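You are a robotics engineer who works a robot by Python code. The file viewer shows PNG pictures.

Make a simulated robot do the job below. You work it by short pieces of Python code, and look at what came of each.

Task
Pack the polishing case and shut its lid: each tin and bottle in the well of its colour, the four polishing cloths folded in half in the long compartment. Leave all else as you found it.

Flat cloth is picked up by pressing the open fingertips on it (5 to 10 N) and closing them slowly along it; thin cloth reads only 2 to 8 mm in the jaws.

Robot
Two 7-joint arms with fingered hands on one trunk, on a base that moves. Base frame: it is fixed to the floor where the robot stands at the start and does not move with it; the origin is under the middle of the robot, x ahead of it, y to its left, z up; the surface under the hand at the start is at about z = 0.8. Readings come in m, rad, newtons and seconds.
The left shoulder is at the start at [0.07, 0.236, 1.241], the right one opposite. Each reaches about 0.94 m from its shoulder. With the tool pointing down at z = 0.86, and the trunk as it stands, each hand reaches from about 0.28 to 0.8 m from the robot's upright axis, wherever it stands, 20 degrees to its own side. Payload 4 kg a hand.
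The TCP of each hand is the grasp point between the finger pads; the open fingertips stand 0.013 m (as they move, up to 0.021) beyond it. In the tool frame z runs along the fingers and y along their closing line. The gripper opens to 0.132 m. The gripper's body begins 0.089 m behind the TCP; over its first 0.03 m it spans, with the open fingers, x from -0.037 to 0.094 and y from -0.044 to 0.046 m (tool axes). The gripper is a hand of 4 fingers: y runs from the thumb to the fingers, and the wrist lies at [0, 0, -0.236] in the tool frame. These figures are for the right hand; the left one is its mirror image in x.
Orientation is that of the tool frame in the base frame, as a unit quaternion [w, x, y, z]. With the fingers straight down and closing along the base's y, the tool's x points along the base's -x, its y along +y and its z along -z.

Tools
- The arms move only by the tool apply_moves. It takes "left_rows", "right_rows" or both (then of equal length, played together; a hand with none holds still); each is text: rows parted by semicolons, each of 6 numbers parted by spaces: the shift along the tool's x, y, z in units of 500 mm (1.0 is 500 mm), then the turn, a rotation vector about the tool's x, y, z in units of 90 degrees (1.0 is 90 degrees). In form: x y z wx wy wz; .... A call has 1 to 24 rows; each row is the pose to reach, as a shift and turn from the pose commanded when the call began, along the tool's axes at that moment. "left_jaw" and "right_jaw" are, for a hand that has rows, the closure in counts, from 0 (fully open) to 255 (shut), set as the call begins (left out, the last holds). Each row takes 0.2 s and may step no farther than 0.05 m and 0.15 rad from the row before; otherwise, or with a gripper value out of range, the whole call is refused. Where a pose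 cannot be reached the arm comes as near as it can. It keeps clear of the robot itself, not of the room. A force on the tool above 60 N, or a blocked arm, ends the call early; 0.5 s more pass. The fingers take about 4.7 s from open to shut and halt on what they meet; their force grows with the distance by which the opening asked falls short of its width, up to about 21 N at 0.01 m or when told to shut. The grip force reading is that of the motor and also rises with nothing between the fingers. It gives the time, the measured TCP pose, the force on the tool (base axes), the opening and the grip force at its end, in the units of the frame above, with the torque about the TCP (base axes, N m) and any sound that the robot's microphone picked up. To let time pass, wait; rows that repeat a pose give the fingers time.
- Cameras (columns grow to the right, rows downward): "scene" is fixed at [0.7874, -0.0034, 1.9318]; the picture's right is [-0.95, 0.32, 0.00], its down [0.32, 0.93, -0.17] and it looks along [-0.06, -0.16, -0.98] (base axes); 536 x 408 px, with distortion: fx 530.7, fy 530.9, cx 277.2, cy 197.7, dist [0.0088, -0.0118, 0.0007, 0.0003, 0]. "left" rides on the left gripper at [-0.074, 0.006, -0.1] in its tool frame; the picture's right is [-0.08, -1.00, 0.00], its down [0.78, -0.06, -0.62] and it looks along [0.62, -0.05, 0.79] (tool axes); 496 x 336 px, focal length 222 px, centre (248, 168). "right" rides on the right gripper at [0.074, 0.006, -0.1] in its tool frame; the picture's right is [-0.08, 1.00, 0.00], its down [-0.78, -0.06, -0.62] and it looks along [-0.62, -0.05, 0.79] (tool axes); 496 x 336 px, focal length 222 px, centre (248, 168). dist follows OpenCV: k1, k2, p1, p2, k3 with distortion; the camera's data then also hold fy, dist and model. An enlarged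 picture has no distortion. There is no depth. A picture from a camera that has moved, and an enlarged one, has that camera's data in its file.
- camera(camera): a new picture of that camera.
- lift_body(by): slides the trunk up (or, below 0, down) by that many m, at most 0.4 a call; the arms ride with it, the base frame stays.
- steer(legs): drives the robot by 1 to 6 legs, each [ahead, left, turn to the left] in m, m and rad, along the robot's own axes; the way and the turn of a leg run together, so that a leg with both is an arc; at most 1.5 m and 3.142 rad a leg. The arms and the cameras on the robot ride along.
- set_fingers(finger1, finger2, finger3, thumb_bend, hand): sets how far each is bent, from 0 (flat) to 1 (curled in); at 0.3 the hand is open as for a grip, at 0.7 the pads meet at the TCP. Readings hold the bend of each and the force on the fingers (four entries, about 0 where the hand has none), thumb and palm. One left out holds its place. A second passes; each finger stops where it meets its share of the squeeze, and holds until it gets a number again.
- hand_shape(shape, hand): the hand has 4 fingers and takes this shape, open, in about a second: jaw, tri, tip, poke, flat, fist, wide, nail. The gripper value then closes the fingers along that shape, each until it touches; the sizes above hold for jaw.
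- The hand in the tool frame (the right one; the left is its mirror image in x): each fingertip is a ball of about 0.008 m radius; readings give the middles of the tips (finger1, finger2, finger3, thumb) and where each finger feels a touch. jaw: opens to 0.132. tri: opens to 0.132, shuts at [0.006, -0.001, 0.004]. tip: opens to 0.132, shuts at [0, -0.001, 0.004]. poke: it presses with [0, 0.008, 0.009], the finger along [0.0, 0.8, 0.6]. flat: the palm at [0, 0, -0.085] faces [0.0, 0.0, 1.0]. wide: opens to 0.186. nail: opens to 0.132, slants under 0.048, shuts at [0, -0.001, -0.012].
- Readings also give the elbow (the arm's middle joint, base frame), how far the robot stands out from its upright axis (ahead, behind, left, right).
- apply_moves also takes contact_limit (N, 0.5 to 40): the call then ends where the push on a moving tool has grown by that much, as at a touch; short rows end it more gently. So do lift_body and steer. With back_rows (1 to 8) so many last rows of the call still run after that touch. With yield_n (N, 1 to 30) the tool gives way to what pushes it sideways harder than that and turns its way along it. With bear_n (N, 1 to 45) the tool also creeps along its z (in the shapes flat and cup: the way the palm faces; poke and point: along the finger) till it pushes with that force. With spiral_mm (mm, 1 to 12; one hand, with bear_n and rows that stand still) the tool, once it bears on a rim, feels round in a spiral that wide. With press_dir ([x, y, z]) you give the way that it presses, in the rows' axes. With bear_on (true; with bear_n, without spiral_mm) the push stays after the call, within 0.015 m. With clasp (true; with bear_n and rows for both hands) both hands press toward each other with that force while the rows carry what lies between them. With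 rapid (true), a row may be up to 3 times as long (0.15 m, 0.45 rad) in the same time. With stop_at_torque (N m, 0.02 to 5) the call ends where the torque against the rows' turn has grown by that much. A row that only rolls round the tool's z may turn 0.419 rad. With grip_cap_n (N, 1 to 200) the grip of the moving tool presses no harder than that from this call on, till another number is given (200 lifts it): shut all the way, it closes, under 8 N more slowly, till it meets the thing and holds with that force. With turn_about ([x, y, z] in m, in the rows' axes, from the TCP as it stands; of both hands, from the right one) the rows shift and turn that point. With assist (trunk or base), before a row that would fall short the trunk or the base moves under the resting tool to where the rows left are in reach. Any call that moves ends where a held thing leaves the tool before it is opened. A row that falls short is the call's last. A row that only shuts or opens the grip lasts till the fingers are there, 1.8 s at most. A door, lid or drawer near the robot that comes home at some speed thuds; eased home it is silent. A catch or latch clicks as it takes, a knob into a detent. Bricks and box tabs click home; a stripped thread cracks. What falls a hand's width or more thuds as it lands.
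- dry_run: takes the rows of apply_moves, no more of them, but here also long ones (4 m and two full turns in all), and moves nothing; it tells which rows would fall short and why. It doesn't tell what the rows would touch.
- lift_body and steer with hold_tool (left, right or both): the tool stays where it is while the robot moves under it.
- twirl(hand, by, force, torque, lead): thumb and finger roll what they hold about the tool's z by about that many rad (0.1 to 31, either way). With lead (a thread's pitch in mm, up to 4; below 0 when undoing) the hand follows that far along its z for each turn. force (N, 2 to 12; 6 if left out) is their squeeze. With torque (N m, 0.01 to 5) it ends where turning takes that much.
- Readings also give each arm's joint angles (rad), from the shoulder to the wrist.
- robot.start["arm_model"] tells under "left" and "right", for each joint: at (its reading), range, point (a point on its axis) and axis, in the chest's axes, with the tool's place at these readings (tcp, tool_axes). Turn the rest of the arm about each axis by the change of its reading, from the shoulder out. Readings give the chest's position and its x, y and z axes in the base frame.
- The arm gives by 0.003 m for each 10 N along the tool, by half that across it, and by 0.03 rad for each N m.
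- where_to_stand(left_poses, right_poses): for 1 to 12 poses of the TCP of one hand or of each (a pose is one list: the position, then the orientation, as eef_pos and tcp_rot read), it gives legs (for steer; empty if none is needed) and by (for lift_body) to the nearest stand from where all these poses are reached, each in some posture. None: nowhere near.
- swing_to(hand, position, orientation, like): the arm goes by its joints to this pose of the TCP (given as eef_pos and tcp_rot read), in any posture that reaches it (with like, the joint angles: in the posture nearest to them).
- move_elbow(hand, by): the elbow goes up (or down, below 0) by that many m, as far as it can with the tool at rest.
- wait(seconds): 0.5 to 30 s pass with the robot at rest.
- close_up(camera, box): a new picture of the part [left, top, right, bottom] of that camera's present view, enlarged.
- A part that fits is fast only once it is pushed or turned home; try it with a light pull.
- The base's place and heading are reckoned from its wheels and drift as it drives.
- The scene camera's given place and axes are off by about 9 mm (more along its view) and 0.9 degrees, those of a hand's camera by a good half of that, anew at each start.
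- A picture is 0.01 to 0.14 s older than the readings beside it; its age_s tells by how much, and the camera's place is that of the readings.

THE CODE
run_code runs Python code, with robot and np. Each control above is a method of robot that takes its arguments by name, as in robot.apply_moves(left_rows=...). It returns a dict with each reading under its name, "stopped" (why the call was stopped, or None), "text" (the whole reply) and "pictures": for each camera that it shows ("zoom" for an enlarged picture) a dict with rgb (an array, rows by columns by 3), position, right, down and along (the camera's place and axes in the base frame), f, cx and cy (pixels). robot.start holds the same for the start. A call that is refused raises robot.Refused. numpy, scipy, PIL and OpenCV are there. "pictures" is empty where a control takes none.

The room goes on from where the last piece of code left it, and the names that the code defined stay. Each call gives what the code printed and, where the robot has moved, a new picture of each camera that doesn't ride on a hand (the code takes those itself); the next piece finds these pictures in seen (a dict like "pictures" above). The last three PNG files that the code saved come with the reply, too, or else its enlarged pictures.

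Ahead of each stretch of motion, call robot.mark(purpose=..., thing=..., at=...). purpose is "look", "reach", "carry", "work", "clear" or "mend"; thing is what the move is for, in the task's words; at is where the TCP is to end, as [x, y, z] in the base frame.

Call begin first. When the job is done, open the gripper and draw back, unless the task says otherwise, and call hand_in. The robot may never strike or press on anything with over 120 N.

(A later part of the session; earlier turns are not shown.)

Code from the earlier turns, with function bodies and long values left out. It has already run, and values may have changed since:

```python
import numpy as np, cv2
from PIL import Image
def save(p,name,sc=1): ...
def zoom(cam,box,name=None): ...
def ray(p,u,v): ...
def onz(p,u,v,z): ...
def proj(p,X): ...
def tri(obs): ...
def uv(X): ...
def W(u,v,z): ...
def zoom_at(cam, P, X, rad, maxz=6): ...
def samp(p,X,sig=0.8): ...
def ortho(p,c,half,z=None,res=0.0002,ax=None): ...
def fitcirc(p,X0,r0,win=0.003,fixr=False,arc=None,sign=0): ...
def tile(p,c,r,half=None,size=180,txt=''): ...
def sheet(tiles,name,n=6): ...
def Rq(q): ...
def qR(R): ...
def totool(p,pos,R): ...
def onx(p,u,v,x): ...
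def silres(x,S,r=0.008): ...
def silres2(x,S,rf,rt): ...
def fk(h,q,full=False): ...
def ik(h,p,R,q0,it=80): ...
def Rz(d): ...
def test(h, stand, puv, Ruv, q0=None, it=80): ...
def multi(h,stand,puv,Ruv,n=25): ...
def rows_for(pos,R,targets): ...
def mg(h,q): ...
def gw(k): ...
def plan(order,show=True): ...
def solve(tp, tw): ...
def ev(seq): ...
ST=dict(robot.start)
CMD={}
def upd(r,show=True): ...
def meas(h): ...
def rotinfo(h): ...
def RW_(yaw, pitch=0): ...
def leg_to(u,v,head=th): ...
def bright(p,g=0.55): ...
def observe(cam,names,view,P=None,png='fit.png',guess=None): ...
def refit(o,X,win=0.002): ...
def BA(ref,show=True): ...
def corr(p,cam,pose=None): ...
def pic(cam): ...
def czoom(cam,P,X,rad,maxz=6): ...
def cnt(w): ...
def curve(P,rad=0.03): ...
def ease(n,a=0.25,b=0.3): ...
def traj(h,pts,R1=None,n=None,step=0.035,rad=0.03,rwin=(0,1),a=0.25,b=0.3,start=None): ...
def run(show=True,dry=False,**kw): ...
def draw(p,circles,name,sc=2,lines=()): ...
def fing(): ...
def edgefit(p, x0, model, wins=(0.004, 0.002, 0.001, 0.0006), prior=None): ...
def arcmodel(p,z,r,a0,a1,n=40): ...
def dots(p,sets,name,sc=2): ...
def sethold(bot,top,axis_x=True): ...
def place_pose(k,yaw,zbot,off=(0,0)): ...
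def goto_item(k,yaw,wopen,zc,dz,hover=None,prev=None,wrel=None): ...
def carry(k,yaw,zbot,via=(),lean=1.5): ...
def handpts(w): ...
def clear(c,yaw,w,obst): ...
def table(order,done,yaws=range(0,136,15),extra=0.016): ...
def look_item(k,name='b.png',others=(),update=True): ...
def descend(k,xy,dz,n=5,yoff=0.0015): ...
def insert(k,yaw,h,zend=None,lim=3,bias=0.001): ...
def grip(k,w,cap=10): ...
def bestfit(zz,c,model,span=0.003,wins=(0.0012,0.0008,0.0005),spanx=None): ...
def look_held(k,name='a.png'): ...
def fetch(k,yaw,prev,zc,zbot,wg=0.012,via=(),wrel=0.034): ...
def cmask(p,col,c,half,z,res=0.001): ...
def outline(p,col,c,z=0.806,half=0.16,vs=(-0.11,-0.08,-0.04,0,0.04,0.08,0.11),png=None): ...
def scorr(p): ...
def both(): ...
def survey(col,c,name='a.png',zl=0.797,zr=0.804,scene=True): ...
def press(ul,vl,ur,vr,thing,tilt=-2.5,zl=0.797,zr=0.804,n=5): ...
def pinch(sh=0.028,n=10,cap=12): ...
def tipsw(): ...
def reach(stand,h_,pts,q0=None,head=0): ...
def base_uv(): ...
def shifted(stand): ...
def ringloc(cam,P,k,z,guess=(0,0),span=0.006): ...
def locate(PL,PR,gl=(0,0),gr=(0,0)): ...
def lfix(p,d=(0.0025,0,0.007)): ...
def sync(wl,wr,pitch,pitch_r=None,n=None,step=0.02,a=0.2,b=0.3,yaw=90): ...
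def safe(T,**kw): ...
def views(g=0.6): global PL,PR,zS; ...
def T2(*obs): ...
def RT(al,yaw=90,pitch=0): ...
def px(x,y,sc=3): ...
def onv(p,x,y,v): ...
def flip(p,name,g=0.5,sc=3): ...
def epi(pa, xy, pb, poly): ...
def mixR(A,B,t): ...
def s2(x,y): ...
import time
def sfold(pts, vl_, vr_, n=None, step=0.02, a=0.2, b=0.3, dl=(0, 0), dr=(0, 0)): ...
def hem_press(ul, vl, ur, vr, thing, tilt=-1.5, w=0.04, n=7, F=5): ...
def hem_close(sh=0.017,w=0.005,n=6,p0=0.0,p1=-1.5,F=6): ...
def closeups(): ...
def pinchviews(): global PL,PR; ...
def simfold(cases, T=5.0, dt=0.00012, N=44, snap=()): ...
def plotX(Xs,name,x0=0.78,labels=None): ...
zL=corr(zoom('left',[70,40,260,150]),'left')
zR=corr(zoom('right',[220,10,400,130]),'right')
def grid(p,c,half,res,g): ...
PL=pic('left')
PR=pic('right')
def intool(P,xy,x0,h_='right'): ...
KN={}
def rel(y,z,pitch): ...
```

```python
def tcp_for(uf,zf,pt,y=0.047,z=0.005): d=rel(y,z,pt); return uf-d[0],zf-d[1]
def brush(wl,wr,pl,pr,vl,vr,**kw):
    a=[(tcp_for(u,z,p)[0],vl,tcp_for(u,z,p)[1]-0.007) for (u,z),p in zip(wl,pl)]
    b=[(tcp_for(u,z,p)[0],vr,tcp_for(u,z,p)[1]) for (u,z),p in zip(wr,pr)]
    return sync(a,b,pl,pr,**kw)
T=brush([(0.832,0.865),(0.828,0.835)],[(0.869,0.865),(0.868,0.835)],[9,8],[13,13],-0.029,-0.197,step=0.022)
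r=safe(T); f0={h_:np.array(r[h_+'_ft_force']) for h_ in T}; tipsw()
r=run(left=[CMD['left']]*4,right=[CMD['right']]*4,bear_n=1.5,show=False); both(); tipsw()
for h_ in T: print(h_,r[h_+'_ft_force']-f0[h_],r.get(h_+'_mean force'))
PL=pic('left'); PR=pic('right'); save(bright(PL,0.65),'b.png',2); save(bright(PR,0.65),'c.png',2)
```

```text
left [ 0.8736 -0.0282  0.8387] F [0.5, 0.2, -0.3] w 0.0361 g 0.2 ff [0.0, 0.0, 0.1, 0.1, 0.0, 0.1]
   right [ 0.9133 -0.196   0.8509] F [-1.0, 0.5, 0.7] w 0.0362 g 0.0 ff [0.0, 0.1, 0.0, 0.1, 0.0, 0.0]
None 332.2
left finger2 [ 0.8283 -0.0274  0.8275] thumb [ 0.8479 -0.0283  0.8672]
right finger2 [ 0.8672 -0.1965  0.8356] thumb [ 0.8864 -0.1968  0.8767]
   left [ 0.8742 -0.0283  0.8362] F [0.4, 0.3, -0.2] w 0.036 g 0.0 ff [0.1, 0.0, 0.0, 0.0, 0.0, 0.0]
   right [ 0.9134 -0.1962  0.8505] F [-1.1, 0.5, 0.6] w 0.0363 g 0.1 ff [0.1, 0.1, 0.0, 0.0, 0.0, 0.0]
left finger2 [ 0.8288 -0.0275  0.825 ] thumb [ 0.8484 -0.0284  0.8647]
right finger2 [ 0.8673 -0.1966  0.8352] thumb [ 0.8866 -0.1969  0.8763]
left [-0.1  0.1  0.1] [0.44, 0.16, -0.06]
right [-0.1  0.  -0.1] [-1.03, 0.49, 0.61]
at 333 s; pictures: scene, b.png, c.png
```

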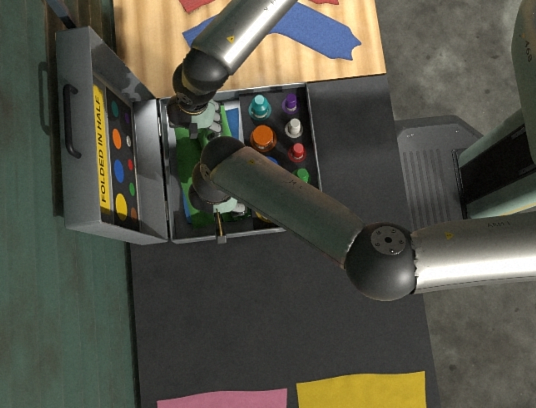

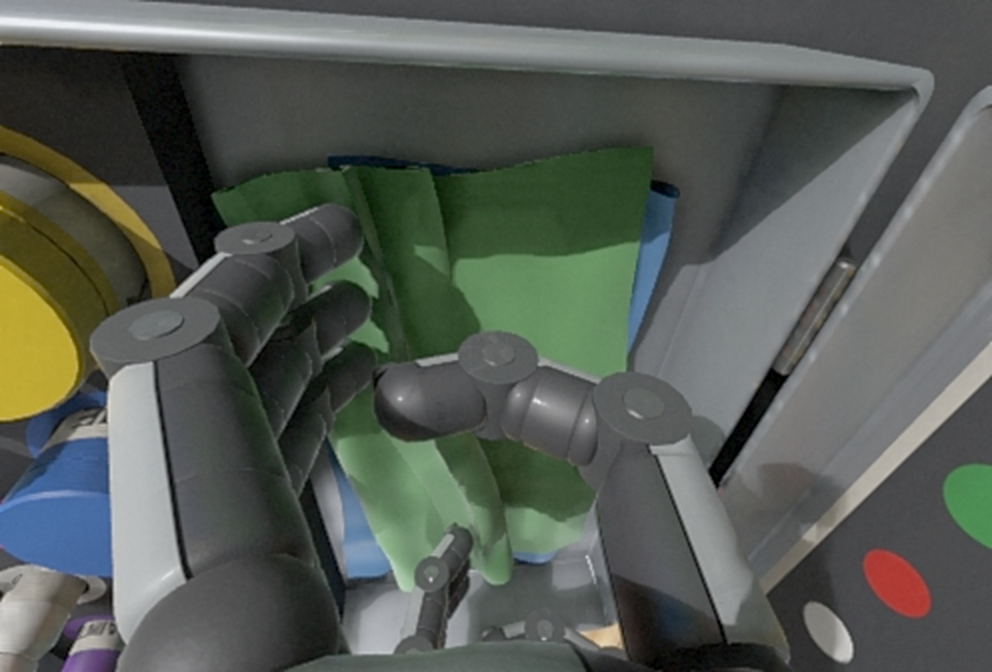

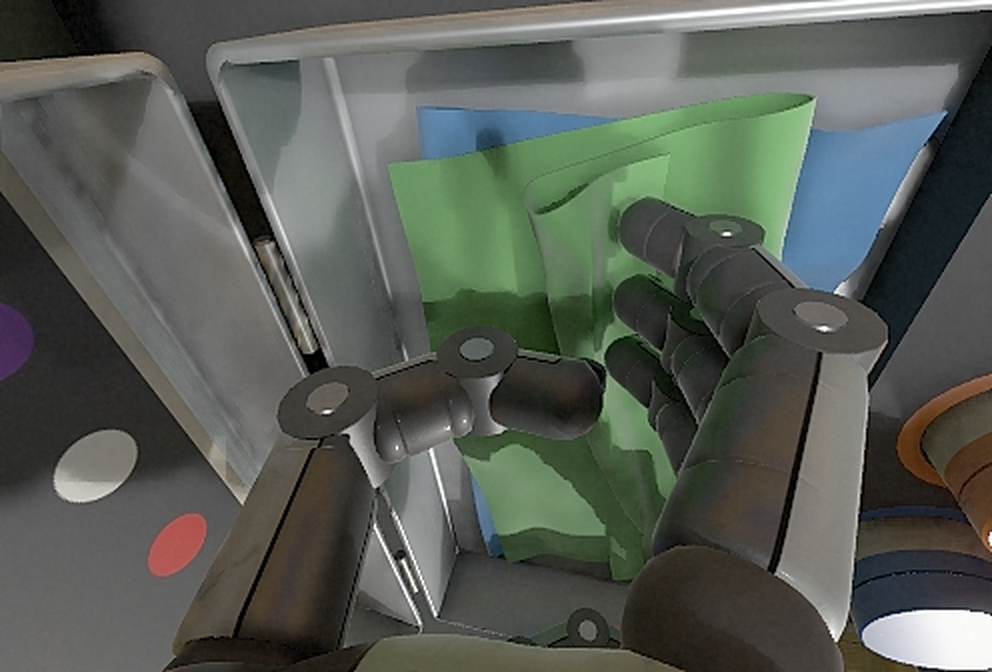

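```python
cl=uv(CMD['left'][0]); cr=uv(CMD['right'][0])
TL=[(W(cl[0],cl[1],cl[2]-d),CMD['left'][1]) for d in(0.001,0.002,0.003,0.004,0.005,0.006,0.007,0.008)]
TR=[(W(cr[0],cr[1],cr[2]-d),CMD['right'][1]) for d in(0.004,0.005,0.006,0.007,0.008,0.009,0.010,0.011)]
r=run(left=TL,right=TR,contact_limit=0.8,show=False); print(r['stopped']); both(); tipsw()
for h_ in T: print(h_,r[h_+'_ft_force']-f0[h_])
```

```text
None
   left [ 0.8745 -0.028   0.8285] F [0.1, 0.2, 0.2] w 0.0357 g 0.1 ff [0.0, 0.1, 0.1, 0.0, 0.0, 0.0]
   right [ 0.9129 -0.1956  0.839 ] F [-1.0, 0.5, 0.6] w 0.0362 g 0.2 ff [0.1, 0.0, 0.0, 0.1, 0.0, 0.0]
left finger2 [ 0.8292 -0.0272  0.8173] thumb [ 0.8488 -0.0281  0.857 ]
right finger2 [ 0.8668 -0.196   0.8237] thumb [ 0.886  -0.1963  0.8648]
left [-0.4  0.   0.5]
right [ 0.   0.  -0.1]
at 336 s; pictures: scene
```

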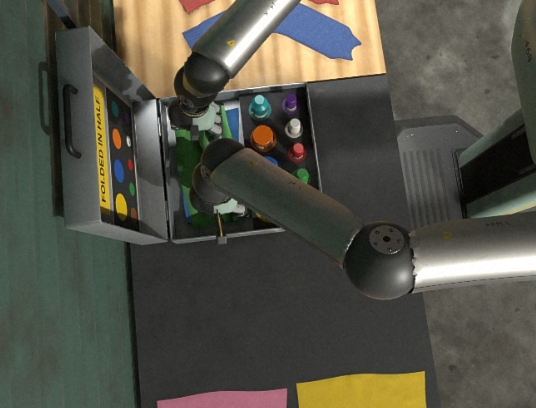

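```python
T=brush([(0.831,0.8238),(0.862,0.8238)],[(0.869,0.8218),(0.895,0.8218)],[8,12],[13,18],-0.029,-0.197,n=7,a=0.3,b=0.2)
r=safe(T); tipsw()
for h_ in T: print(h_,r[h_+'_ft_force']-f0[h_])
PL=pic('left'); PR=pic('right'); save(bright(PL,0.65),'b.png',2); save(bright(PR,0.65),'c.png',2)
```

```text
left [ 0.9079 -0.0285  0.8318] F [0.2, 0.3, 0.0] w 0.0348 g 0.1 ff [0.0, 0.0, 0.0, 0.0, 0.1, 0.0]
   right [ 0.9371 -0.1967  0.8415] F [-2.1, 0.4, 2.8] w 0.0353 g 0.0 ff [0.0, 0.1, 0.0, 0.1, 0.0, 0.0]
None 337.4
left finger2 [ 0.8634 -0.0277  0.8175] thumb [ 0.8815 -0.0274  0.8565]
right finger2 [ 0.8924 -0.197   0.8224] thumb [ 0.9082 -0.197   0.8637]
left [-0.3  0.1  0.3]
right [-1.1 -0.1  2.1]
at 337 s; pictures: scene, b.png, c.png
```

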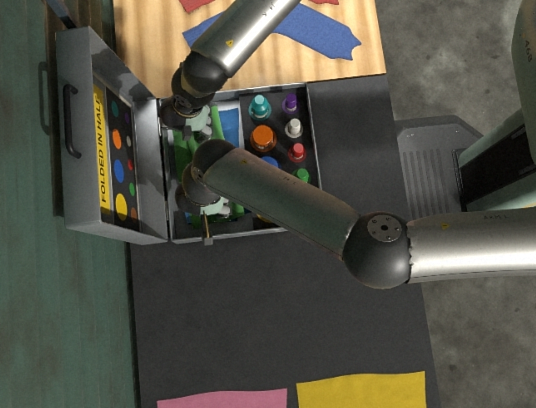

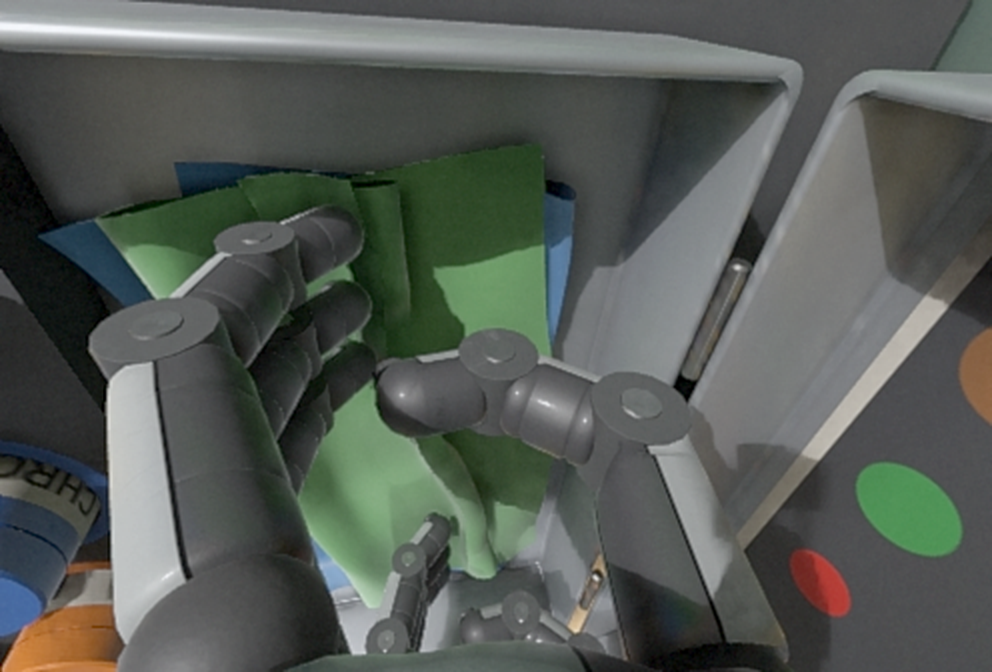

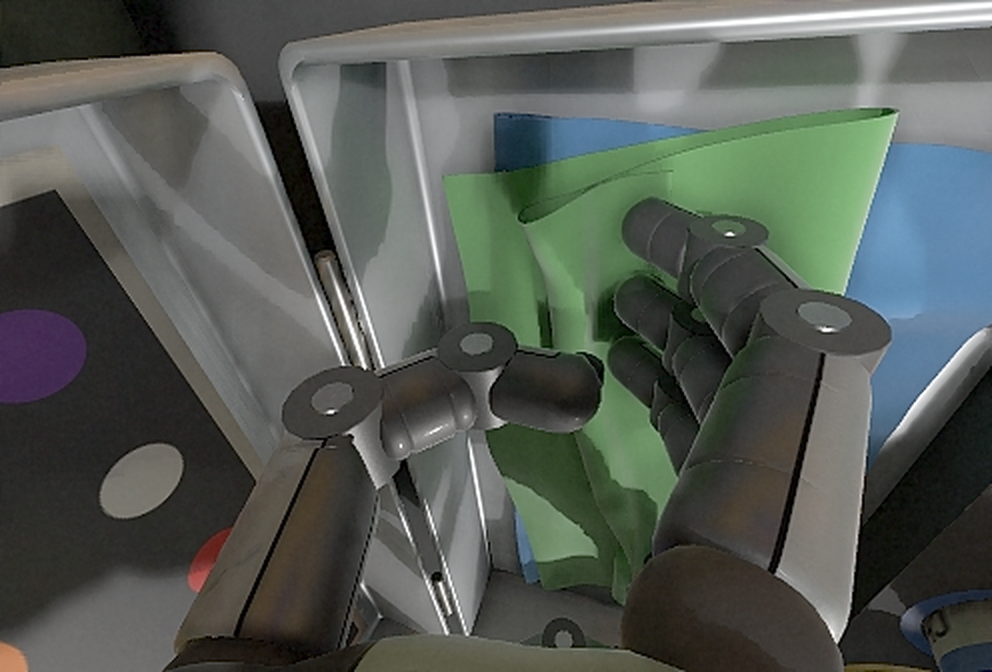

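```python
PLf=lfix(PL,(0,0,0.007))
for nm,p,xy,z in(('R main fold',PR,(897,111),0.82),('R second fold',PR,(520,215),0.823),('R flap corner',PR,(672,170),0.819),('R bottom corner',PR,(444,177),0.82),('R blue fold',PR,(495,114),0.817),('L main fold',PLf,(97,218),0.82),('L flap corner',PLf,(238,180),0.82),('L wrinkle',PLf,(352,180),0.823),('L second fold',PLf,(398,183),0.821),('L bottom corner',PLf,(541,145),0.822),('L blue corner',PLf,(38,238),0.813)):
    print(nm,uv(onz(p,*s2(*xy),z)))
zL=corr(zoom('left',[90,60,260,200]),'left'); save(bright(zL,0.55),'b.png',2)
zR=corr(zoom('right',[215,60,375,200]),'right'); save(bright(zR,0.8),'c.png',2)
```

```text
R main fold [ 0.8478 -0.2469  0.82  ]
R second fold [ 0.9268 -0.222   0.823 ]
R flap corner [ 0.8884 -0.2341  0.819 ]
R bottom corner [ 0.95  -0.231  0.82 ]
R blue fold [ 0.9341 -0.2468  0.817 ]
L main fold [ 0.8101 -0.0012  0.82  ]
L flap corner [0.8432 0.0078 0.82  ]
L wrinkle [0.8699 0.0089 0.823 ]
L second fold [0.8811 0.0074 0.821 ]
L bottom corner [0.9182 0.0177 0.822 ]
L blue corner [ 0.7911 -0.0093  0.813 ]
at 337 s; pictures: b.png, c.png
```

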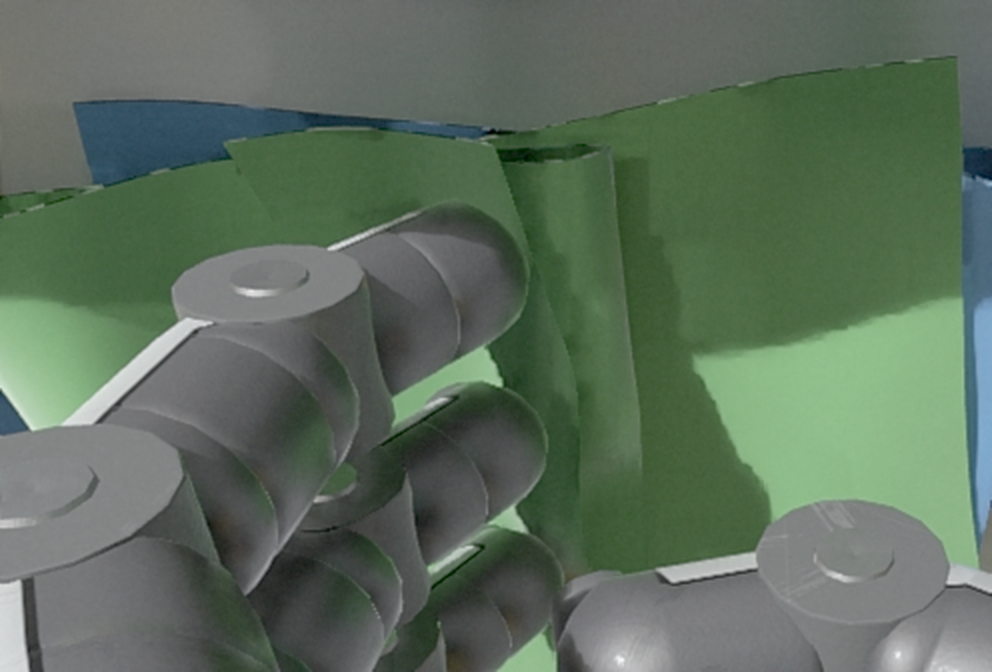

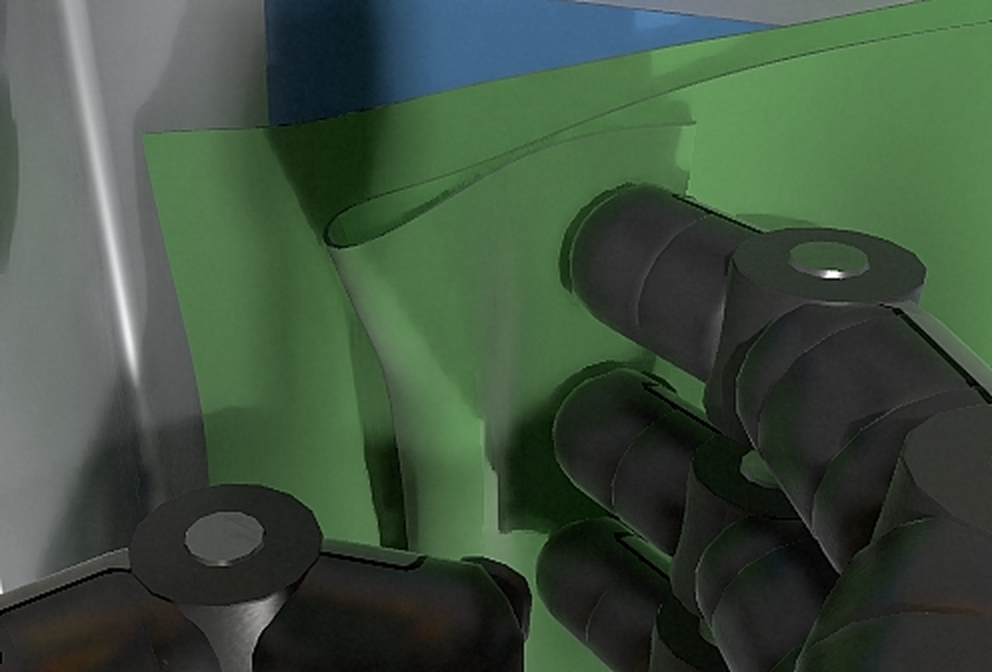

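```python
def sim2(c,T=6.0,dt=1.0e-4,N=52,nsnap=8):
    # one strip, pinched at two nodes; path rows: (t,x,h,pitch,opening); it is let go once opening>0.002
    Lt=0.26; ds=Lt/N; Bn=9.81*c['ell']**3; muf=c.get('muf',0.5); muc=c.get('muc',0.5); mup=c.get('mup',1.0)
    i1,i2=c['i1'],c['i2']; P=np.array(c['path'],float); th_=0.0016
    def pose(t): return [np.interp(t,P[:,0],P[:,k]) for k in range(1,5)]
    x,h,pt,w=pose(0); p0=x+1j*h; X=np.zeros(N+1,complex); m=i2-i1
    X[:i1+1]=p0-th_/2-1j*ds*np.arange(i1,-1,-1); X[i2:]=p0+th_/2-1j*ds*np.arange(N+1-i2)
    k=np.arange(1,m); s_=k/m; X[i1+1:i2]=p0+(-th_/2+th_*s_)-0.003*np.sin(2*np.pi*s_)+1j*(m*ds/2*0.92)*np.sin(np.pi*s_)**1.0
    Vv=np.zeros_like(X); EA=300.; n=int(T/dt); out=[]; kc=6e6*ds
    side=np.zeros(N+1); side[:i1]=-c.get('splay',0); side[i2+1:]=c.get('splay',0)
    I,J=np.meshgrid(np.arange(N+1),np.arange(N),indexing='ij'); ok=(J<I-2)|(J>I+1); prev=None
    for it in range(n):
        t_=it*dt
        if it%10==0: x,h,pt,w=pose(t_); x2,h2,pt2,w2=pose(t_+10*dt)
        f=(it%10)/10; p0=x+(x2-x)*f+1j*(h+(h2-h)*f); a=np.radians(pt+(pt2-pt)*f); ww=w+(w2-w)*f; dz=np.sin(a)-1j*np.cos(a); dy=1j*dz
        held=ww<0.002
        if held:
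            idx=[i1-1,i1,i2,i2+1]; Xn=np.array([p0-dy*th_/2+dz*ds,p0-dy*th_/2,p0+dy*th_/2,p0+dy*th_/2+dz*ds]); Vk=(Xn-X[idx])/dt*(it>0)*0; X[idx]=Xn
        E=np.diff(X); l=np.abs(E); tn=E/l; G=EA*(l/ds-1)*tn
        M=Bn/ds*np.angle(tn[1:]/tn[:-1]); Q=np.zeros(N); Q[1:]+=M; Q[:-1]-=M; G=G+Q*1j*tn/l
        F=np.zeros(N+1,complex); F[:-1]+=G; F[1:]-=G
        if it%25==0:
            mid=(X[1:]+X[:-1])/2; near=(np.abs(X[:,None]-mid[None,:])<0.0065)&ok; ii,jj=np.nonzero(near)
        if len(ii):
            s=np.clip(((X[ii]-X[jj])*np.conj(tn[jj])).real/l[jj],0,1); d=X[ii]-(X[jj]+s*E[jj]); dd=np.abs(d)+1e-9; act=dd<th_
            if act.any():
                i_,j_,s,nn,pe=ii[act],jj[act],s[act],d[act]/dd[act],th_-dd[act]
                vr=Vv[i_]-(Vv[j_]*(1-s)+Vv[j_+1]*s); vn=(vr*np.conj(nn)).real; vt=(vr*np.conj(1j*nn)).real
                fn=np.maximum(0,kc*pe-2.0*vn); ft=-np.clip(vt*6.0,-muc*fn,muc*fn); f_=fn*nn+ft*1j*nn
                np.add.at(F,i_,f_); np.add.at(F,j_,-f_*(1-s)); np.add.at(F,j_+1,-f_*s)
        C=np.array([p0-dy*(0.0105+ww/2),p0+dy*(0.0105+ww/2)]); vc=np.zeros(2) if prev is None else (C-prev)/dt; prev=C
        for q in range(2):
            d=X-C[q]; dd=np.abs(d); act=dd<0.0095
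            if act.any():
                nn=d[act]/dd[act]; vr=Vv[act]-vc[q]; fn=np.maximum(0,kc*(0.0095-dd[act])-2*(vr*np.conj(nn)).real); F[act]+=fn*nn-np.clip((vr*np.conj(1j*nn)).real*10,-mup*fn,mup*fn)*1j*nn
        Vv+=dt*(F/ds-9.81j+9.81*side*np.abs(np.r_[tn.imag,tn.imag[-1]])*held-6*Vv); Vv[1:-1]+=0.002*(Vv[2:]+Vv[:-2]-2*Vv[1:-1])
        pen=np.maximum(0,-(X.imag/dt+Vv.imag)); vx=Vv.real
        Vv=np.sign(vx)*np.maximum(0,np.abs(vx)-muf*pen)+1j*(Vv.imag+pen)
        if held: Vv[idx]=0
        X=X+dt*Vv
        if (it+1)%(n//nsnap)==0: out.append((X.copy(),C))
    return out
def plot2(runs,name,labels,x0=0.78):
    im=np.full((210*len(runs),1500,3),255,np.uint8)
    for j,out in enumerate(runs):
        for k,(X,C) in enumerate(out):
            last=k==len(out)-1; off=760 if last else 0; col=(0,0,0) if last else [(200,0,0),(0,150,0),(0,0,220),(180,120,0)][k%4]
            q=np.stack([off+(X.real-x0)*3500,210*j+200-X.imag*3500],-1); q=q[X.imag<0.056].astype(np.int32)
            if len(q)>1: cv2.polylines(im,[q],False,col,1)
        cv2.putText(im,labels[j],(765,210*j+20),0,0.5,(200,0,0),1)
    Image.fromarray(im).save(name)
# the green release as it was done (flap on the near side, main leg on the far side)
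pB=[(0,0.935,0.235,16,0),(0.6,0.935,0.21,16,0),(2.2,0.816,0.095,0,0),(3.2,0.862,0.028,3,0),(3.5,0.862,0.028,3,0),(4.6,0.915,0.034,14,0.028),(5.0,0.932,0.055,17,0.028),(5.5,0.917,0.11,12,0.028)]
t_=time.time(); r1=sim2(dict(ell=0.013,i1=4,i2=11,path=pB)); print(time.time()-t_)
plot2([r1[3:]],'a.png',['green as done'])
```

```text
8.768902063369751
at 337 s; pictures: a.png
```

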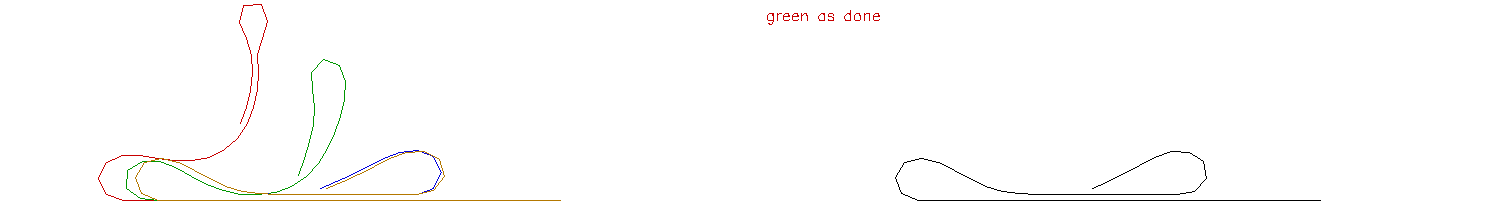

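```python
def sweep(t0,ue,he,c,uend,w=0.02,p0=3,p1=22):
    hf=0.0095+0.0016+c; L_=0.0105+w/2; rows=[]
    for t,uf,pt,ww in((t0+0.7,ue+0.005,12,w),(t0+1.8,uend,p1,w)):
        a=np.radians(pt); rows.append((t,uf+L_*np.cos(a),hf+L_*np.sin(a),pt,ww))
    rows.append((t0+2.3,rows[-1][1],rows[-1][2]+0.05,p1,w)); return rows
runs=[];labs=[]
for c_,mup in((0.003,1.0),(0.006,1.0),(0.009,1.0),(0.006,0.4)):
    p=pB[:5]+sweep(3.5,0.862,0.028,c_,0.925)
    r1=sim2(dict(ell=0.013,i1=4,i2=11,path=p,mup=mup),T=6.4,nsnap=16); runs.append(r1[8:]); X=r1[-1][0]; labs.append(f'clear {c_} mup {mup} top hem {X[0].real:.3f} bottom hem {X[-1].real:.3f} fold {X.real.min():.3f}')
plot2(runs,'a.png',labs)
```

```text
at 337 s; pictures: a.png
```

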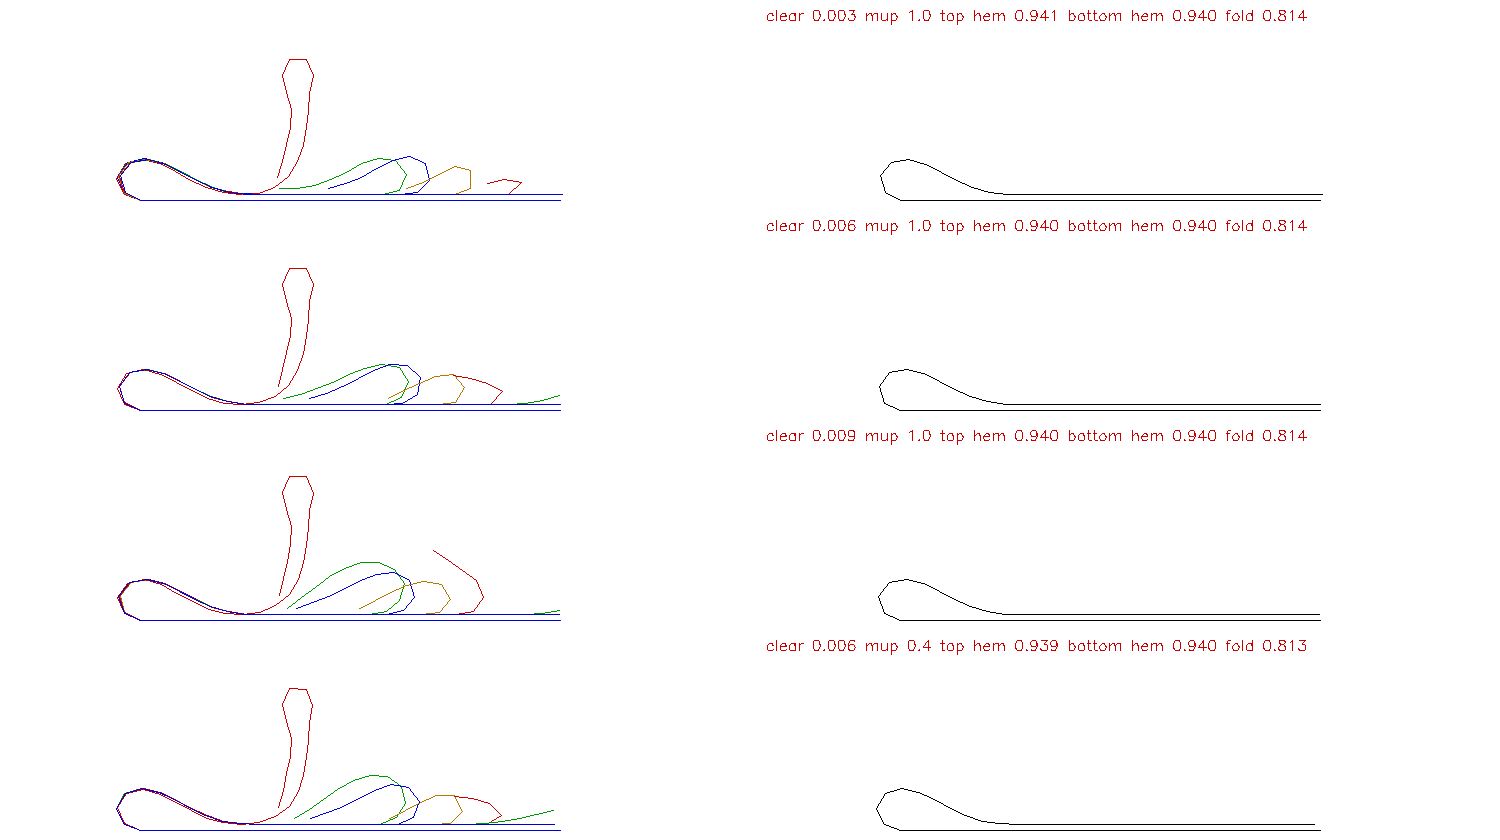

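```python
robot.mark(purpose='mend',thing='green polishing cloth',at=list(W(0.897,-0.197,0.838)))
T=brush([(0.859,0.823),(0.841,0.823)],[(0.885,0.8218),(0.852,0.8218)],[11.5,10],[17,13],-0.029,-0.199,n=9,a=0.25,b=0.25)
r=safe(T); tipsw()
for h_ in T: print(h_,r[h_+'_ft_force']-f0[h_])
PL=pic('left'); PR=pic('right'); save(bright(PL,0.65),'b.png',2); save(bright(PR,0.65),'c.png',2)
def grids(z=0.818):
    Image.fromarray(np.hstack([grid(lfix(PL,(0,0,0.007)),(0.88,-0.035,z),(0.095,0.07),0.00025,0.6),grid(PR,(0.88,-0.195,z),(0.095,0.07),0.00025,0.9)])).save('a.png')
grids()
```

```text
left [ 0.8873 -0.0285  0.8295] F [0.7, 0.3, 0.3] w 0.0348 g 0.1 ff [0.1, 0.0, 0.0, 0.1, 0.0, 0.0]
   right [ 0.8965 -0.1988  0.8376] F [-0.1, 0.1, 2.4] w 0.0352 g 0.1 ff [0.1, 0.0, 0.1, 0.0, 0.1, 0.0]
None 339.7
left finger2 [ 0.8424 -0.0277  0.8165] thumb [ 0.8617 -0.0275  0.8549]
right finger2 [ 0.852  -0.1994  0.8216] thumb [ 0.8693 -0.1987  0.8623]
left [0.2 0.1 0.6]
right [ 0.9 -0.4  1.7]
at 340 s; pictures: scene, b.png, c.png, a.png
```

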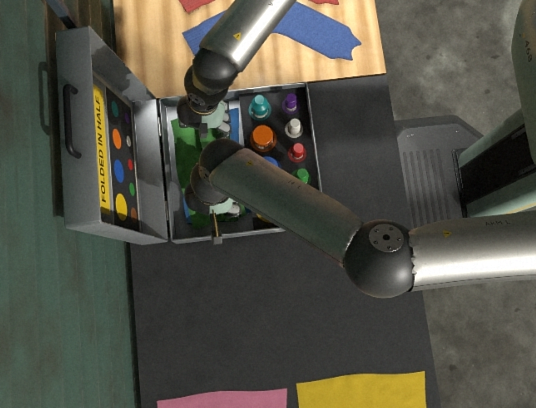

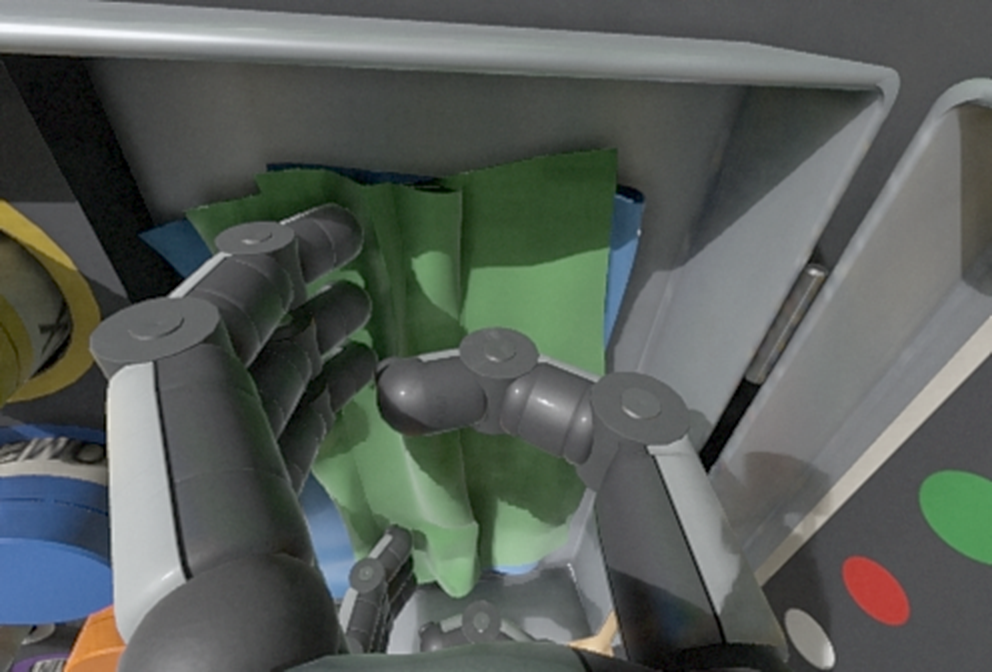

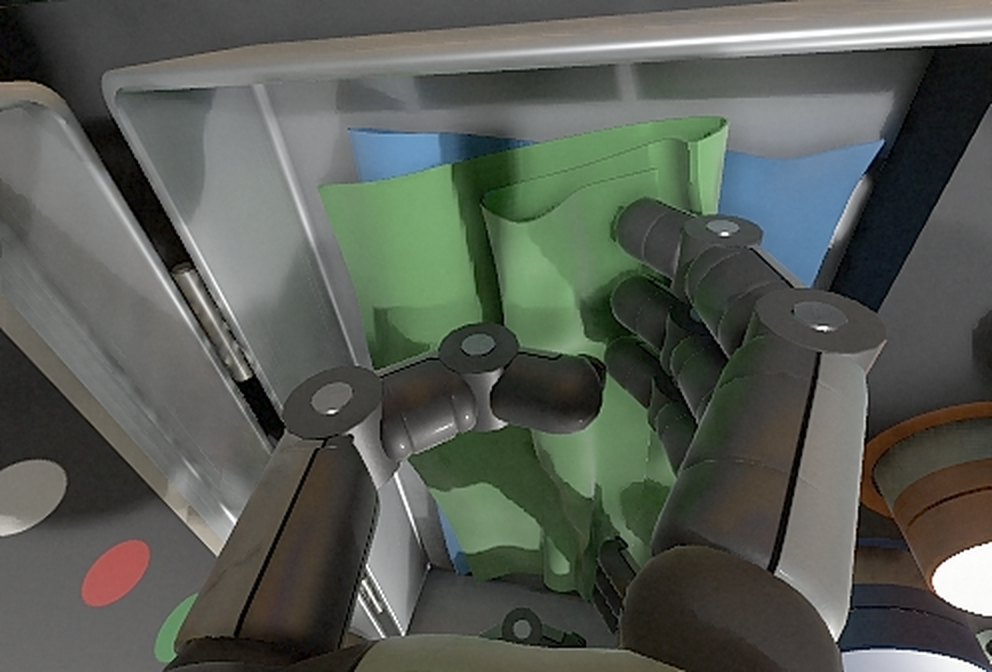

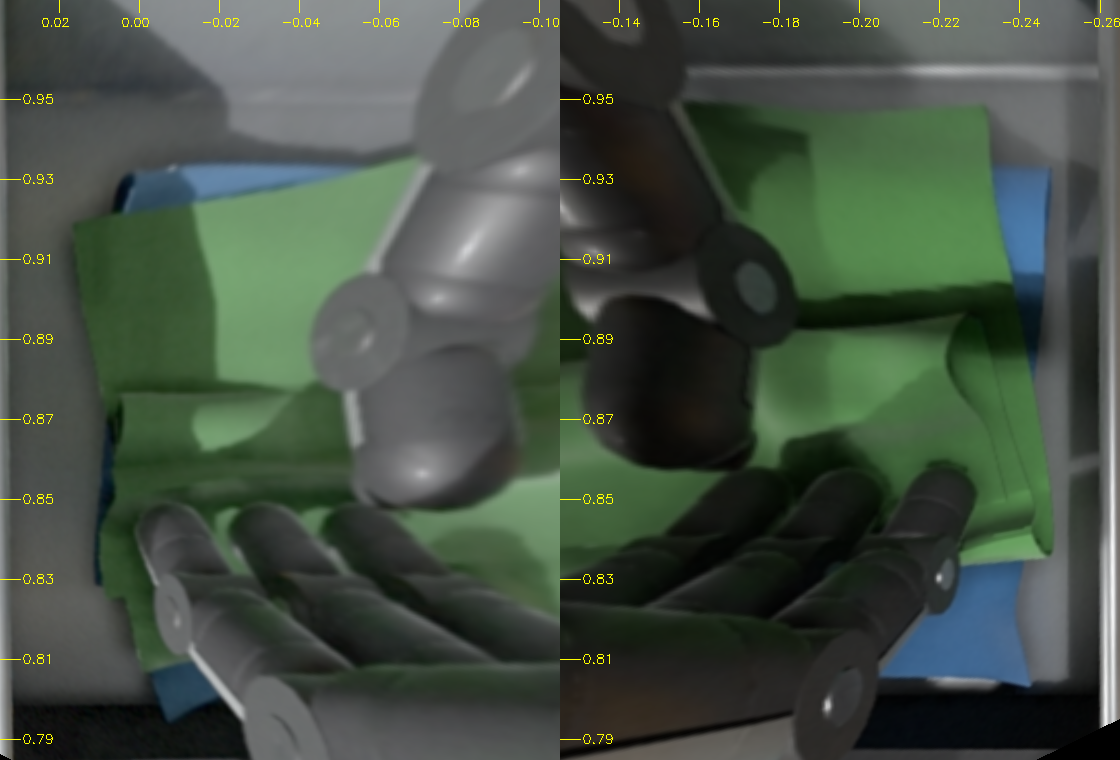

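```python
robot.mark(purpose='mend',thing='green polishing cloth',at=list(W(0.975,-0.197,0.87)))
T=brush([(0.8415,0.8275),(0.85,0.8285),(0.885,0.8285),(0.915,0.830),(0.93,0.832)],[(0.852,0.8265),(0.86,0.8275),(0.895,0.8275),(0.925,0.829),(0.942,0.831)],[10,11,17,24,27],[13,14,19,25,29],-0.029,-0.197,n=16,a=0.25,b=0.15)
r=safe(T); tipsw()
PL=pic('left'); PR=pic('right'); save(bright(PL,0.65),'b.png',2); save(bright(PR,0.65),'c.png',2); grids()
```

```text
left [ 0.97   -0.0294  0.8516] F [0.5, 0.8, 0.1] w 0.036 g 0.1 ff [0.1, 0.1, 0.1, 0.0, 0.0, 0.0]
   right [ 0.9801 -0.1963  0.8584] F [-1.2, 0.4, 0.8] w 0.036 g 0.0 ff [0.2, 0.1, 0.0, 0.0, 0.0, 0.0]
None 343.4
left finger2 [ 0.9308 -0.0288  0.8262] thumb [ 0.9366 -0.0293  0.8703]
right finger2 [ 0.9415 -0.1969  0.8311] thumb [ 0.9463 -0.1969  0.8762]
at 343 s; pictures: scene, b.png, c.png, a.png
```

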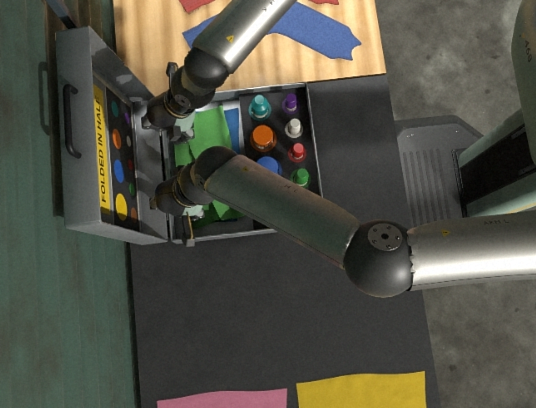

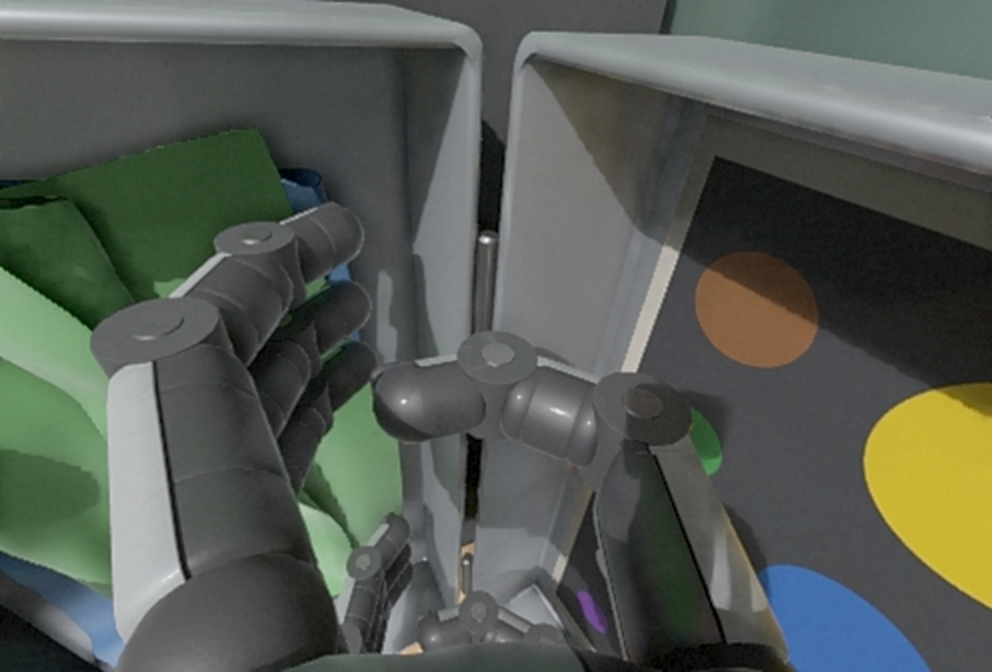

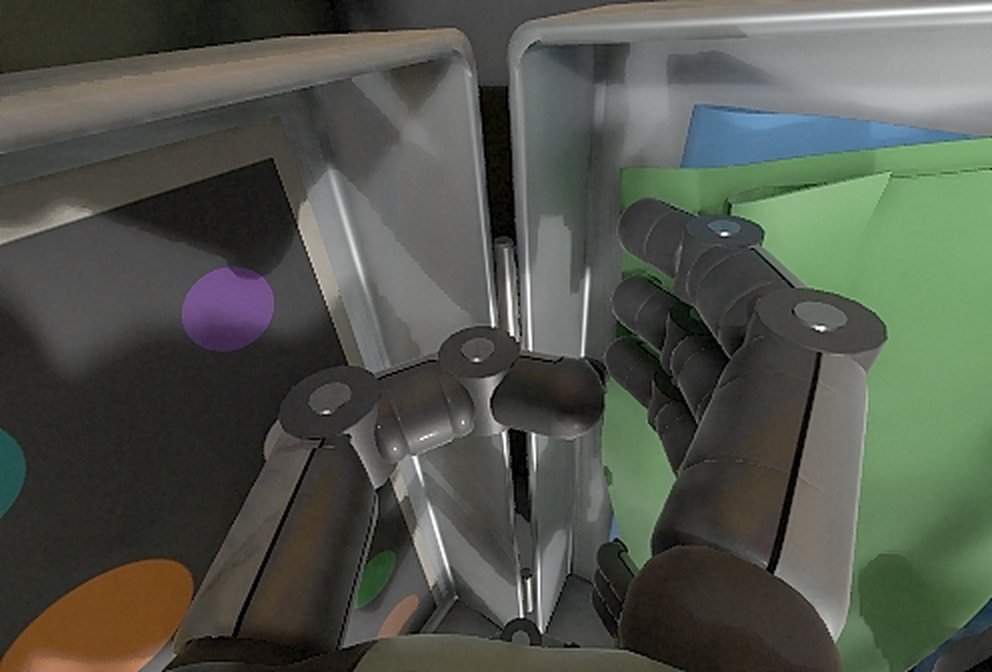

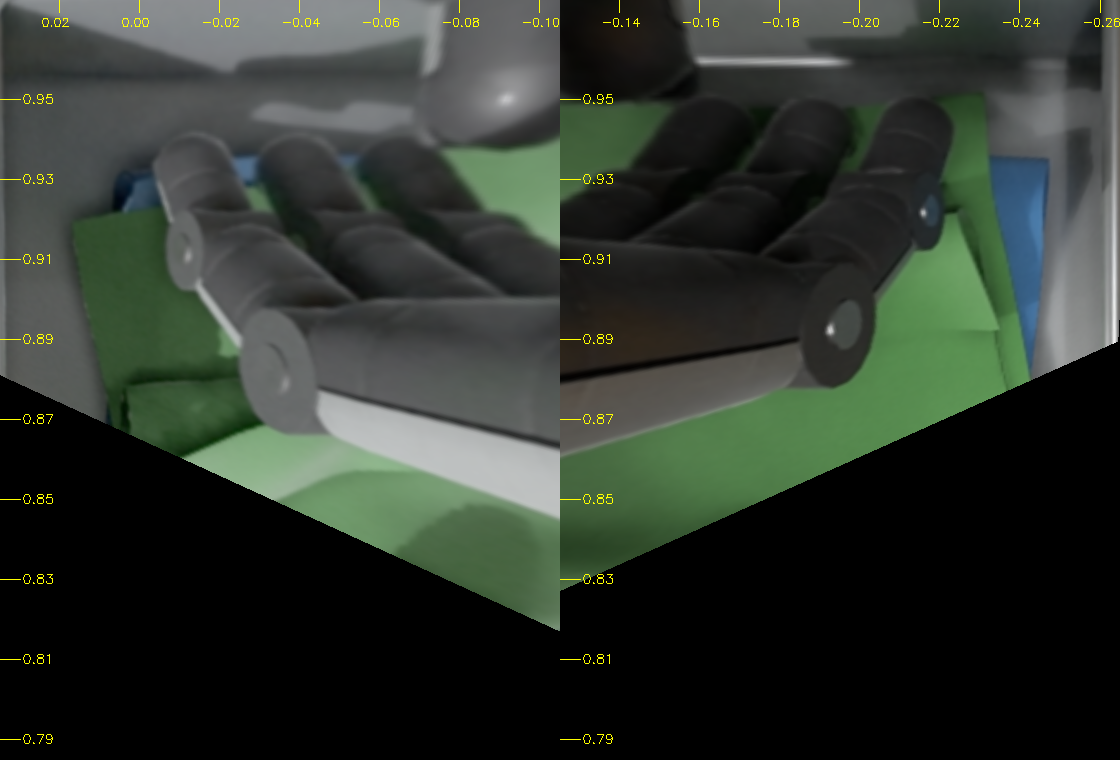

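```python
robot.mark(purpose='clear',thing='green polishing cloth',at=list(W(0.91,-0.197,0.92)))
T=brush([(0.927,0.86),(0.865,0.90)],[(0.937,0.86),(0.87,0.90)],[22,8],[23,8],-0.029,-0.197,step=0.03)
r=safe(T)
views(0.65); grids()
```

```text
left [ 0.9112 -0.0289  0.9052] F [0.6, 0.3, 0.2] w 0.0357 g 0.2 ff [0.0, 0.0, 0.0, 0.0, 0.0, 0.0]
   right [ 0.9153 -0.1968  0.911 ] F [-1.0, 0.4, 0.4] w 0.0352 g 0.2 ff [0.0, 0.0, 0.0, 0.0, 0.1, 0.0]
None 345.8
at 346 s; pictures: scene, b.png, c.png, a.png
```

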